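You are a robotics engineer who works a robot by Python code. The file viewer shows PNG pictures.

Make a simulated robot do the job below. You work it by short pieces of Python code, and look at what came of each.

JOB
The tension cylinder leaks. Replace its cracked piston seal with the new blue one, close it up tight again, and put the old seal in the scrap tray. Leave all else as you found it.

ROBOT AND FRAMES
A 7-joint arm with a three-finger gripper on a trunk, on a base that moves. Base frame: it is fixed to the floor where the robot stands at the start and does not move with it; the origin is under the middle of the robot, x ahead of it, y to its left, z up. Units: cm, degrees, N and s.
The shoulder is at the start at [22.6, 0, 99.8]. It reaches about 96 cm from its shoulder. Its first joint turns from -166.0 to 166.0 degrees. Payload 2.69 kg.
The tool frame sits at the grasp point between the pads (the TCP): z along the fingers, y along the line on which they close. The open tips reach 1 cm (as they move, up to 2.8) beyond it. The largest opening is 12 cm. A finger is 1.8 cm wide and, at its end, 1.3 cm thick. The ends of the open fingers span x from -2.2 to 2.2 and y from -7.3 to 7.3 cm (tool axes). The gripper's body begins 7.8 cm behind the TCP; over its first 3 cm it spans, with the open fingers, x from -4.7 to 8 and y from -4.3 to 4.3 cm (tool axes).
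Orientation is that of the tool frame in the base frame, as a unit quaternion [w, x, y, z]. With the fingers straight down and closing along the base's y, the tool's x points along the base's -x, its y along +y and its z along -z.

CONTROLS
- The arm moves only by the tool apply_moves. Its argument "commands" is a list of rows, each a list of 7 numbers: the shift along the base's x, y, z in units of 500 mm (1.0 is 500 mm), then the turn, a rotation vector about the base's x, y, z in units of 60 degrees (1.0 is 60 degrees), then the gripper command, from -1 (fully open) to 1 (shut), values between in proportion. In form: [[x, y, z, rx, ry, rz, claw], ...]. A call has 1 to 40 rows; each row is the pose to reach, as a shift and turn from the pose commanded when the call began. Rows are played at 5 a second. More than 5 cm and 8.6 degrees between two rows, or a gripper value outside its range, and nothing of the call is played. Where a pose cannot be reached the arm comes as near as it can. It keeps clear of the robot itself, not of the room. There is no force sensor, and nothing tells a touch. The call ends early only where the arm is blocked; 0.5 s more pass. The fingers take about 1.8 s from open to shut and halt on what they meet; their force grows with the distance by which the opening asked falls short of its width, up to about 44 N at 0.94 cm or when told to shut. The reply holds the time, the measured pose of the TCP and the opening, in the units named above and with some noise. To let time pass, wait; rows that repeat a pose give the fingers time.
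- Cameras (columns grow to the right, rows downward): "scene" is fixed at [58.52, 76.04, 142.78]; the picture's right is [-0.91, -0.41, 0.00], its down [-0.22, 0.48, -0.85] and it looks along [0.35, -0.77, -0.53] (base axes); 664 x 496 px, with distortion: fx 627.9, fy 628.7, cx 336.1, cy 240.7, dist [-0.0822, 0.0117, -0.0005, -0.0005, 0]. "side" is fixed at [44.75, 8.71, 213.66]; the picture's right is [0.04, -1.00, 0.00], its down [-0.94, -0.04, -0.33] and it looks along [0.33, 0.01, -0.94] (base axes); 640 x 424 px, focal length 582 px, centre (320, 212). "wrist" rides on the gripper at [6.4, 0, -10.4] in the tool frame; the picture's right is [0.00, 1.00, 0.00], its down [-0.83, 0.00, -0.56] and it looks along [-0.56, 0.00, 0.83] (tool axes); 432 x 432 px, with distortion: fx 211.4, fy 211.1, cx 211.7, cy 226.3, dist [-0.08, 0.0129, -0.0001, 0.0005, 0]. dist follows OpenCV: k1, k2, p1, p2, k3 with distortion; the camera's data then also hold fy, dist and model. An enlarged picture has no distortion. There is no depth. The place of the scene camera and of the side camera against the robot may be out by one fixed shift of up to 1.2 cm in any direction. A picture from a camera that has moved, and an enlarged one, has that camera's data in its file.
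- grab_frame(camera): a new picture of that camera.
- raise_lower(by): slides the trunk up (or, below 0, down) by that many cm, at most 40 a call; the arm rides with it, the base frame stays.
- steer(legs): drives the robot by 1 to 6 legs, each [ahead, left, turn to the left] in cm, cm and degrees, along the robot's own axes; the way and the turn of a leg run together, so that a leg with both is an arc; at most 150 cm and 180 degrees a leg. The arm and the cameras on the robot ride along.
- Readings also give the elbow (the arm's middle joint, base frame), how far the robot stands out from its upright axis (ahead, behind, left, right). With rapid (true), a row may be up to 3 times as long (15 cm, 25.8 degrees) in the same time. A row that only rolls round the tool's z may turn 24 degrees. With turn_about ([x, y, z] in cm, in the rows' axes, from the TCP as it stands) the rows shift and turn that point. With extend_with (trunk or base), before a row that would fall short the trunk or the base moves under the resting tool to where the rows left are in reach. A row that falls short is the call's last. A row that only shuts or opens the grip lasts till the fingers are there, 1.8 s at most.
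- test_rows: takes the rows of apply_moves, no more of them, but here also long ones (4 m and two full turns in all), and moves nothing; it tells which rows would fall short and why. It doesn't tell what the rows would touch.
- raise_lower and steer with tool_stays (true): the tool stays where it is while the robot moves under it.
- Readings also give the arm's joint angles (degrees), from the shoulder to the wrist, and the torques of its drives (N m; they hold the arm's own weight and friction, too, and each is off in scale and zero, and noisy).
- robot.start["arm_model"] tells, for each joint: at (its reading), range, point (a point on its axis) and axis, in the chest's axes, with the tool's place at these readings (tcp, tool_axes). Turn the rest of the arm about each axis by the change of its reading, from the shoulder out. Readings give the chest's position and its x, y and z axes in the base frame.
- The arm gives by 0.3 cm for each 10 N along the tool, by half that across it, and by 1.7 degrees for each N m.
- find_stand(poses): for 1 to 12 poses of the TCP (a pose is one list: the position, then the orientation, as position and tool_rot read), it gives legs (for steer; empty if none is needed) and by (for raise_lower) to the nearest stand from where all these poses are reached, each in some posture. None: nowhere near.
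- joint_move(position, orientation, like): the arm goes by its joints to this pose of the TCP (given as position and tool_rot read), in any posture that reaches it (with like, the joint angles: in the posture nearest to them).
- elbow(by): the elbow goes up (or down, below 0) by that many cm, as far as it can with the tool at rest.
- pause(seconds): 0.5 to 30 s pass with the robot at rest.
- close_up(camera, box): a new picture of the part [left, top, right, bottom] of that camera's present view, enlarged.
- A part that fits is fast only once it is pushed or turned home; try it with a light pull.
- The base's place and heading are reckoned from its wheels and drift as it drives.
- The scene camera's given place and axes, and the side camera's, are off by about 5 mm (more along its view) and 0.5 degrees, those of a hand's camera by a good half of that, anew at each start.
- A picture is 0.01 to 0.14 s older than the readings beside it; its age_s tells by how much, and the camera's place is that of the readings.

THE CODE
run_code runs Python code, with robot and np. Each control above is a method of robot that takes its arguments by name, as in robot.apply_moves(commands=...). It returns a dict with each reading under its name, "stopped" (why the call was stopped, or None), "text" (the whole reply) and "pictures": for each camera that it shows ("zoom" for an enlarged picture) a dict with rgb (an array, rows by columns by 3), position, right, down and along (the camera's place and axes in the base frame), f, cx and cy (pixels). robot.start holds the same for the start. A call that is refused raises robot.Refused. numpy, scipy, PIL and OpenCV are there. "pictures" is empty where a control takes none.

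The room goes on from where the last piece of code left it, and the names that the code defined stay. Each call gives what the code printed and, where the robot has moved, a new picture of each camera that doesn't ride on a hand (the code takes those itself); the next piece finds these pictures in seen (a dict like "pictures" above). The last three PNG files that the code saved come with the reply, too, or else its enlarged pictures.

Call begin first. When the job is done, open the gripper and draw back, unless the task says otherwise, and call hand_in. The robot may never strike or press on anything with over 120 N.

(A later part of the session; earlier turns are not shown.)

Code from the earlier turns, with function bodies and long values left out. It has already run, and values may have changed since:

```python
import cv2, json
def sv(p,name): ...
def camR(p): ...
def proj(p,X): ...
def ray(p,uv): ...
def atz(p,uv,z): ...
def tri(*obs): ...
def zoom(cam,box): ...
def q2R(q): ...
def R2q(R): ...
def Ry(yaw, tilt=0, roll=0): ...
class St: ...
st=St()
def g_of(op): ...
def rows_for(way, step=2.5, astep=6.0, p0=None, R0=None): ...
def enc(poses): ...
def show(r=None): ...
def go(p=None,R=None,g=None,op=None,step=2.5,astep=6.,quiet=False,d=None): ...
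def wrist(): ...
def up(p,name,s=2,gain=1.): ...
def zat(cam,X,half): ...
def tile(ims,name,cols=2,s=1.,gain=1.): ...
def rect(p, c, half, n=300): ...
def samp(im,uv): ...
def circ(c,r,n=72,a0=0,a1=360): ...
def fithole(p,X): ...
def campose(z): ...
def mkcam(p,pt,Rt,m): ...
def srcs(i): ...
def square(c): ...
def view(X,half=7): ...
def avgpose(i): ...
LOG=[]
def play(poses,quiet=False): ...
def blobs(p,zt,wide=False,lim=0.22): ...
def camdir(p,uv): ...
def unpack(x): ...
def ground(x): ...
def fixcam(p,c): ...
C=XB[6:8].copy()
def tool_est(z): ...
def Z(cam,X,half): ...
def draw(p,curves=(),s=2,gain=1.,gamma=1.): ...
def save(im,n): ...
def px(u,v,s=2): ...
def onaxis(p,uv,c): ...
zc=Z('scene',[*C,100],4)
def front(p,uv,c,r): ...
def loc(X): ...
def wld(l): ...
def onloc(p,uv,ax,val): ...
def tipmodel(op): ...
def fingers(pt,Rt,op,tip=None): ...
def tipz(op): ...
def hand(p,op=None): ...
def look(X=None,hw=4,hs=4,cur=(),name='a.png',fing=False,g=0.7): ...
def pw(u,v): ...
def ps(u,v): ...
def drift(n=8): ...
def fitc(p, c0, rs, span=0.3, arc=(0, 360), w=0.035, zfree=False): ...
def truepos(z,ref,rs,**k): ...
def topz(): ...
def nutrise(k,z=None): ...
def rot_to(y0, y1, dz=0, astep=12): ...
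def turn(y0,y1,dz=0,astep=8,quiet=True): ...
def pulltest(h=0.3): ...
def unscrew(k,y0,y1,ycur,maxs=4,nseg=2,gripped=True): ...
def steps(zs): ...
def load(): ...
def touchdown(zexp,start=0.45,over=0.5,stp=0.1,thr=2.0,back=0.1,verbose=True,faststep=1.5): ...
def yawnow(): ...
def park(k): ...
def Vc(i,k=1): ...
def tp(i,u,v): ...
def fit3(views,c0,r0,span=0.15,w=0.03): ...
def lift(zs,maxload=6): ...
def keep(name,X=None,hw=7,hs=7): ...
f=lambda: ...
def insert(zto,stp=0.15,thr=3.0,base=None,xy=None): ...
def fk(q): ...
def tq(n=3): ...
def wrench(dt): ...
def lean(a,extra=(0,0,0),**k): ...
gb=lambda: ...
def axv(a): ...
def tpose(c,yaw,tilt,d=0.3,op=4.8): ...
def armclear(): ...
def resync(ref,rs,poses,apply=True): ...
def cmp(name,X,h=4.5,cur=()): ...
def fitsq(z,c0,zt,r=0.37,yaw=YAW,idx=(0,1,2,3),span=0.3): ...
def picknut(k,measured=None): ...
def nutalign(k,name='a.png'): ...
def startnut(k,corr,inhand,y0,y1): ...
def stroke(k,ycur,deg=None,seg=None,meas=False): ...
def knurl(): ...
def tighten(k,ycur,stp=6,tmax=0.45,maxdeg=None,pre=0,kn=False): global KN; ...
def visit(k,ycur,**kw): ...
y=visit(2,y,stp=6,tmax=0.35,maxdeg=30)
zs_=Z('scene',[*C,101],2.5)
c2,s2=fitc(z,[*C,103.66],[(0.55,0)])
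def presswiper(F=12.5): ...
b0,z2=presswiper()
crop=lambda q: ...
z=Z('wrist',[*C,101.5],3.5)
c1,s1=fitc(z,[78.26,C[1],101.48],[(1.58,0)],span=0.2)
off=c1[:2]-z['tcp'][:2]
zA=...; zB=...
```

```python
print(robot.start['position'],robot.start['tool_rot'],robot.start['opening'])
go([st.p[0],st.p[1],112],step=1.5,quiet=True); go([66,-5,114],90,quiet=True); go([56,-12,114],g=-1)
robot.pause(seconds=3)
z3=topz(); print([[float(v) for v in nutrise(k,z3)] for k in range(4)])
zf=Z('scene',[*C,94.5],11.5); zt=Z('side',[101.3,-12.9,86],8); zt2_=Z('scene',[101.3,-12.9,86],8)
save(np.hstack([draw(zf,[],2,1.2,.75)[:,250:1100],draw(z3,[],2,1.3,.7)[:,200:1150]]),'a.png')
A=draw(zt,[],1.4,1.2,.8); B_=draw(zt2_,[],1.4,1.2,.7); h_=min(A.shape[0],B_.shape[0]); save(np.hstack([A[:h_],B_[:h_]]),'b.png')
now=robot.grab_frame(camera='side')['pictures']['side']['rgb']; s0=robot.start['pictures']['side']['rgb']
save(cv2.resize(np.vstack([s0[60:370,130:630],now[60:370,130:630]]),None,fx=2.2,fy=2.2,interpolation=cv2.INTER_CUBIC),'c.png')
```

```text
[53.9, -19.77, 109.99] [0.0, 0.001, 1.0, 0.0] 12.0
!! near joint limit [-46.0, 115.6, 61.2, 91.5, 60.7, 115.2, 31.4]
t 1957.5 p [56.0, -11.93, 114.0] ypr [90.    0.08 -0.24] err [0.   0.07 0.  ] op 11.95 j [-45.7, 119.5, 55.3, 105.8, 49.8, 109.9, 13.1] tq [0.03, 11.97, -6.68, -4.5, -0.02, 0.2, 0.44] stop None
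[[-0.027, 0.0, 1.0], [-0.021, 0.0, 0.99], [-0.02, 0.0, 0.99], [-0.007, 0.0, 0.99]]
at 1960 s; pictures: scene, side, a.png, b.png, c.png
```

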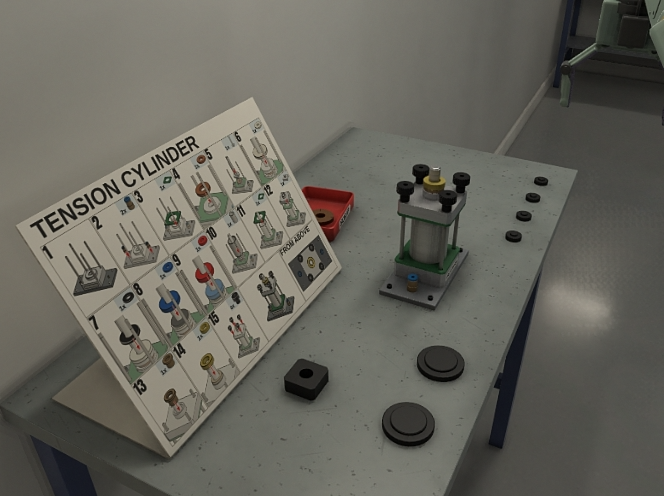

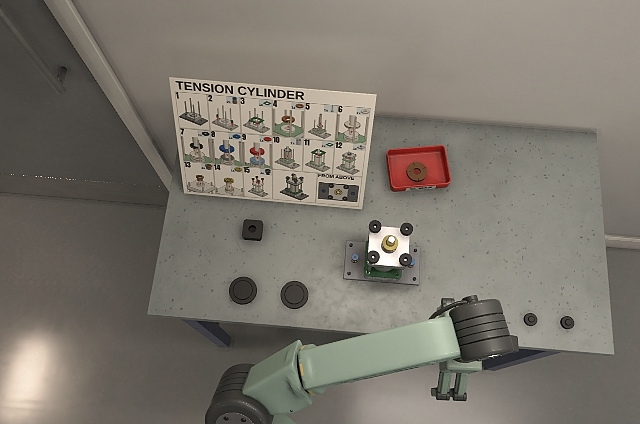

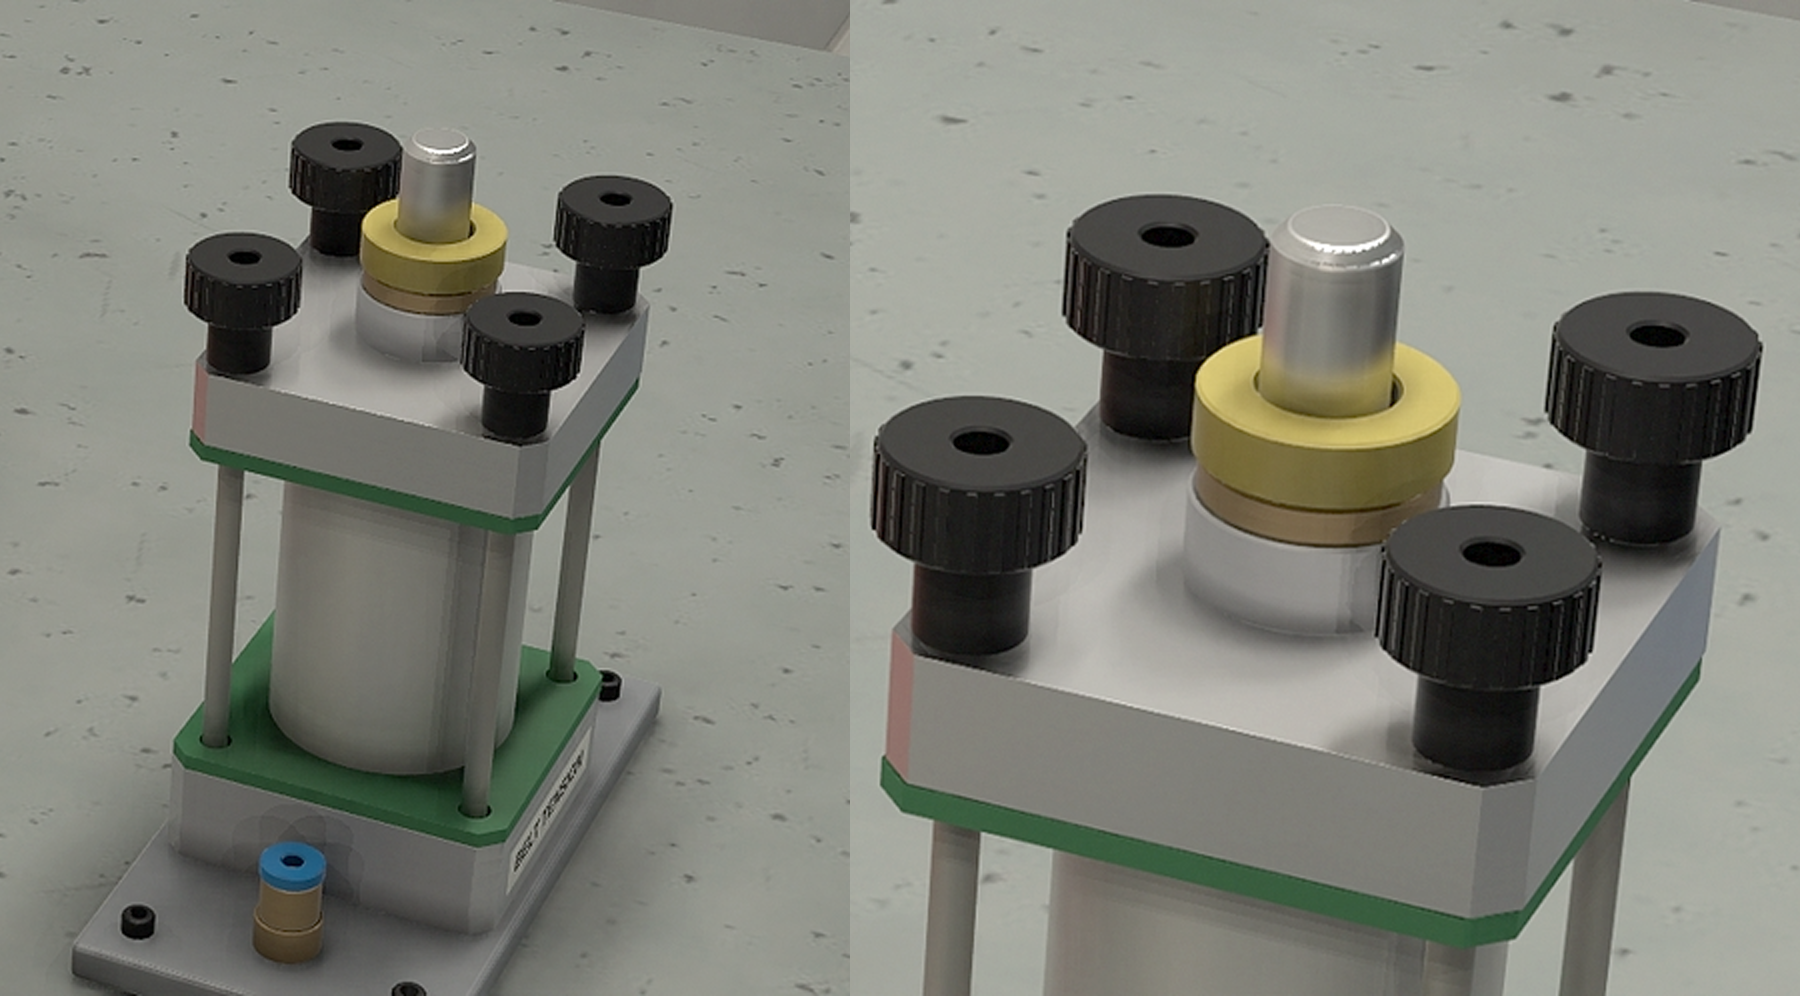

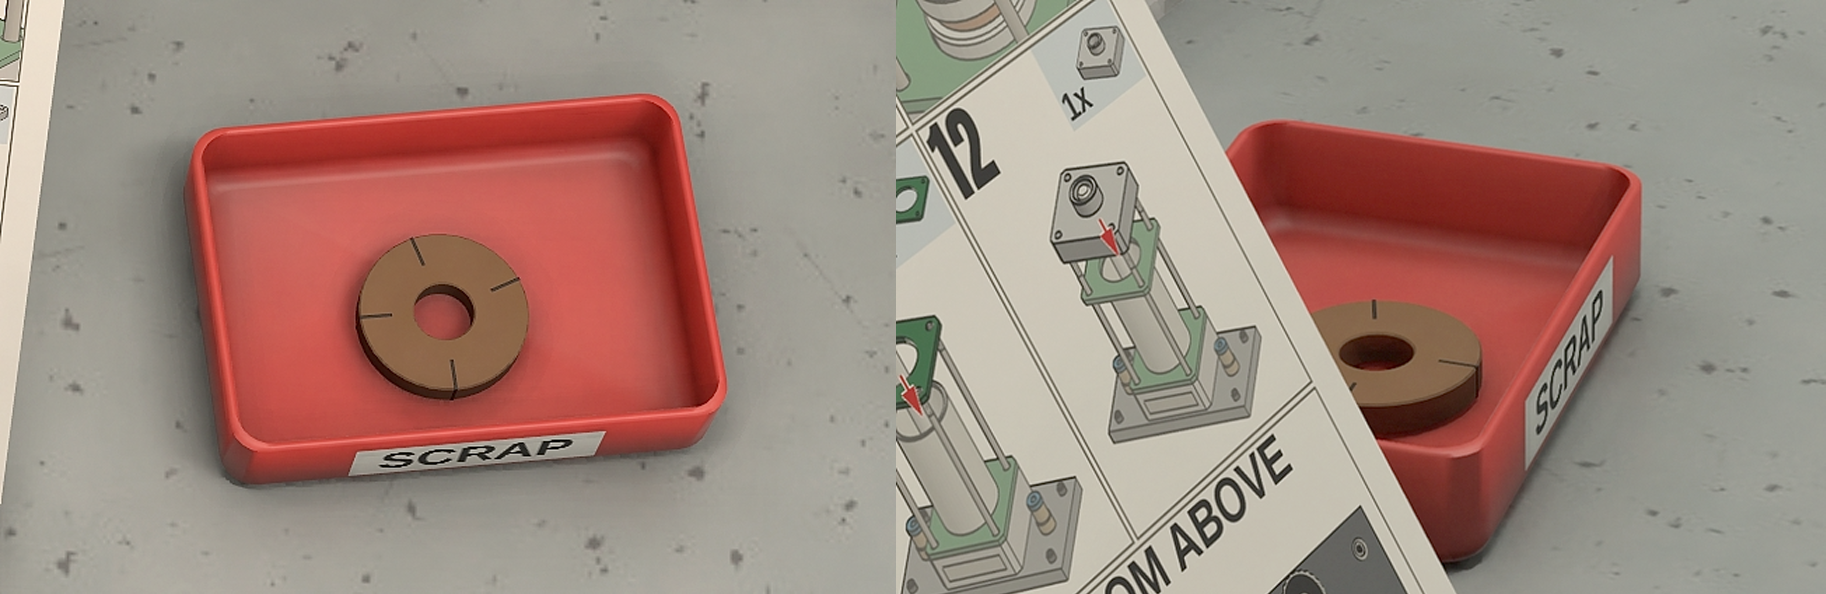

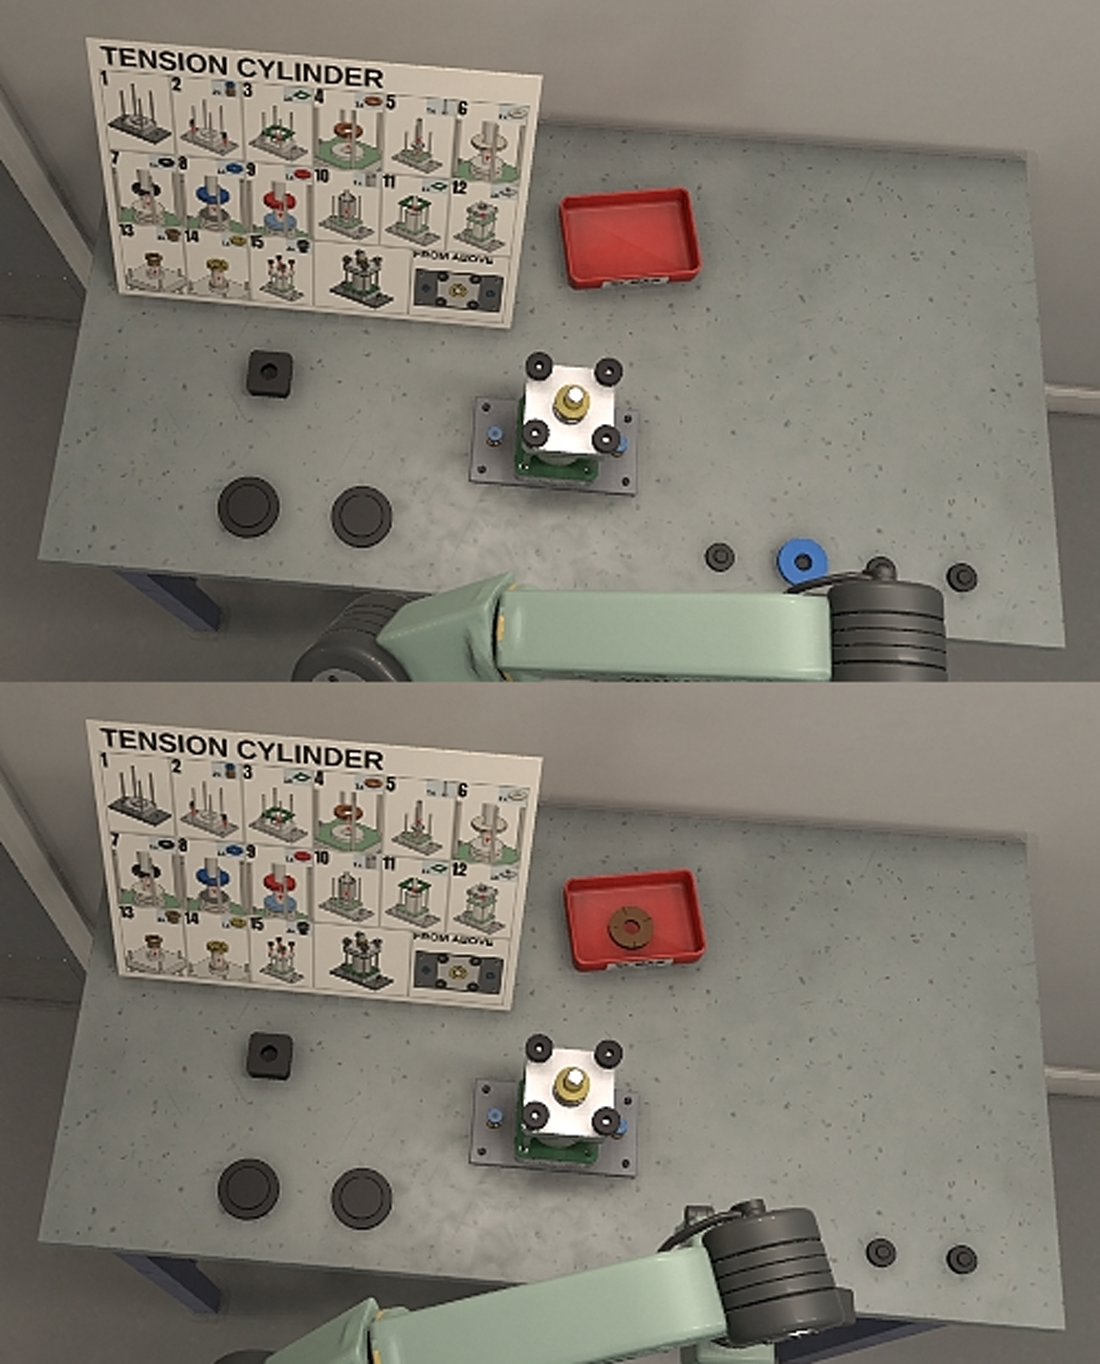

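Request:
hand_in()

```text
Handed in.
```

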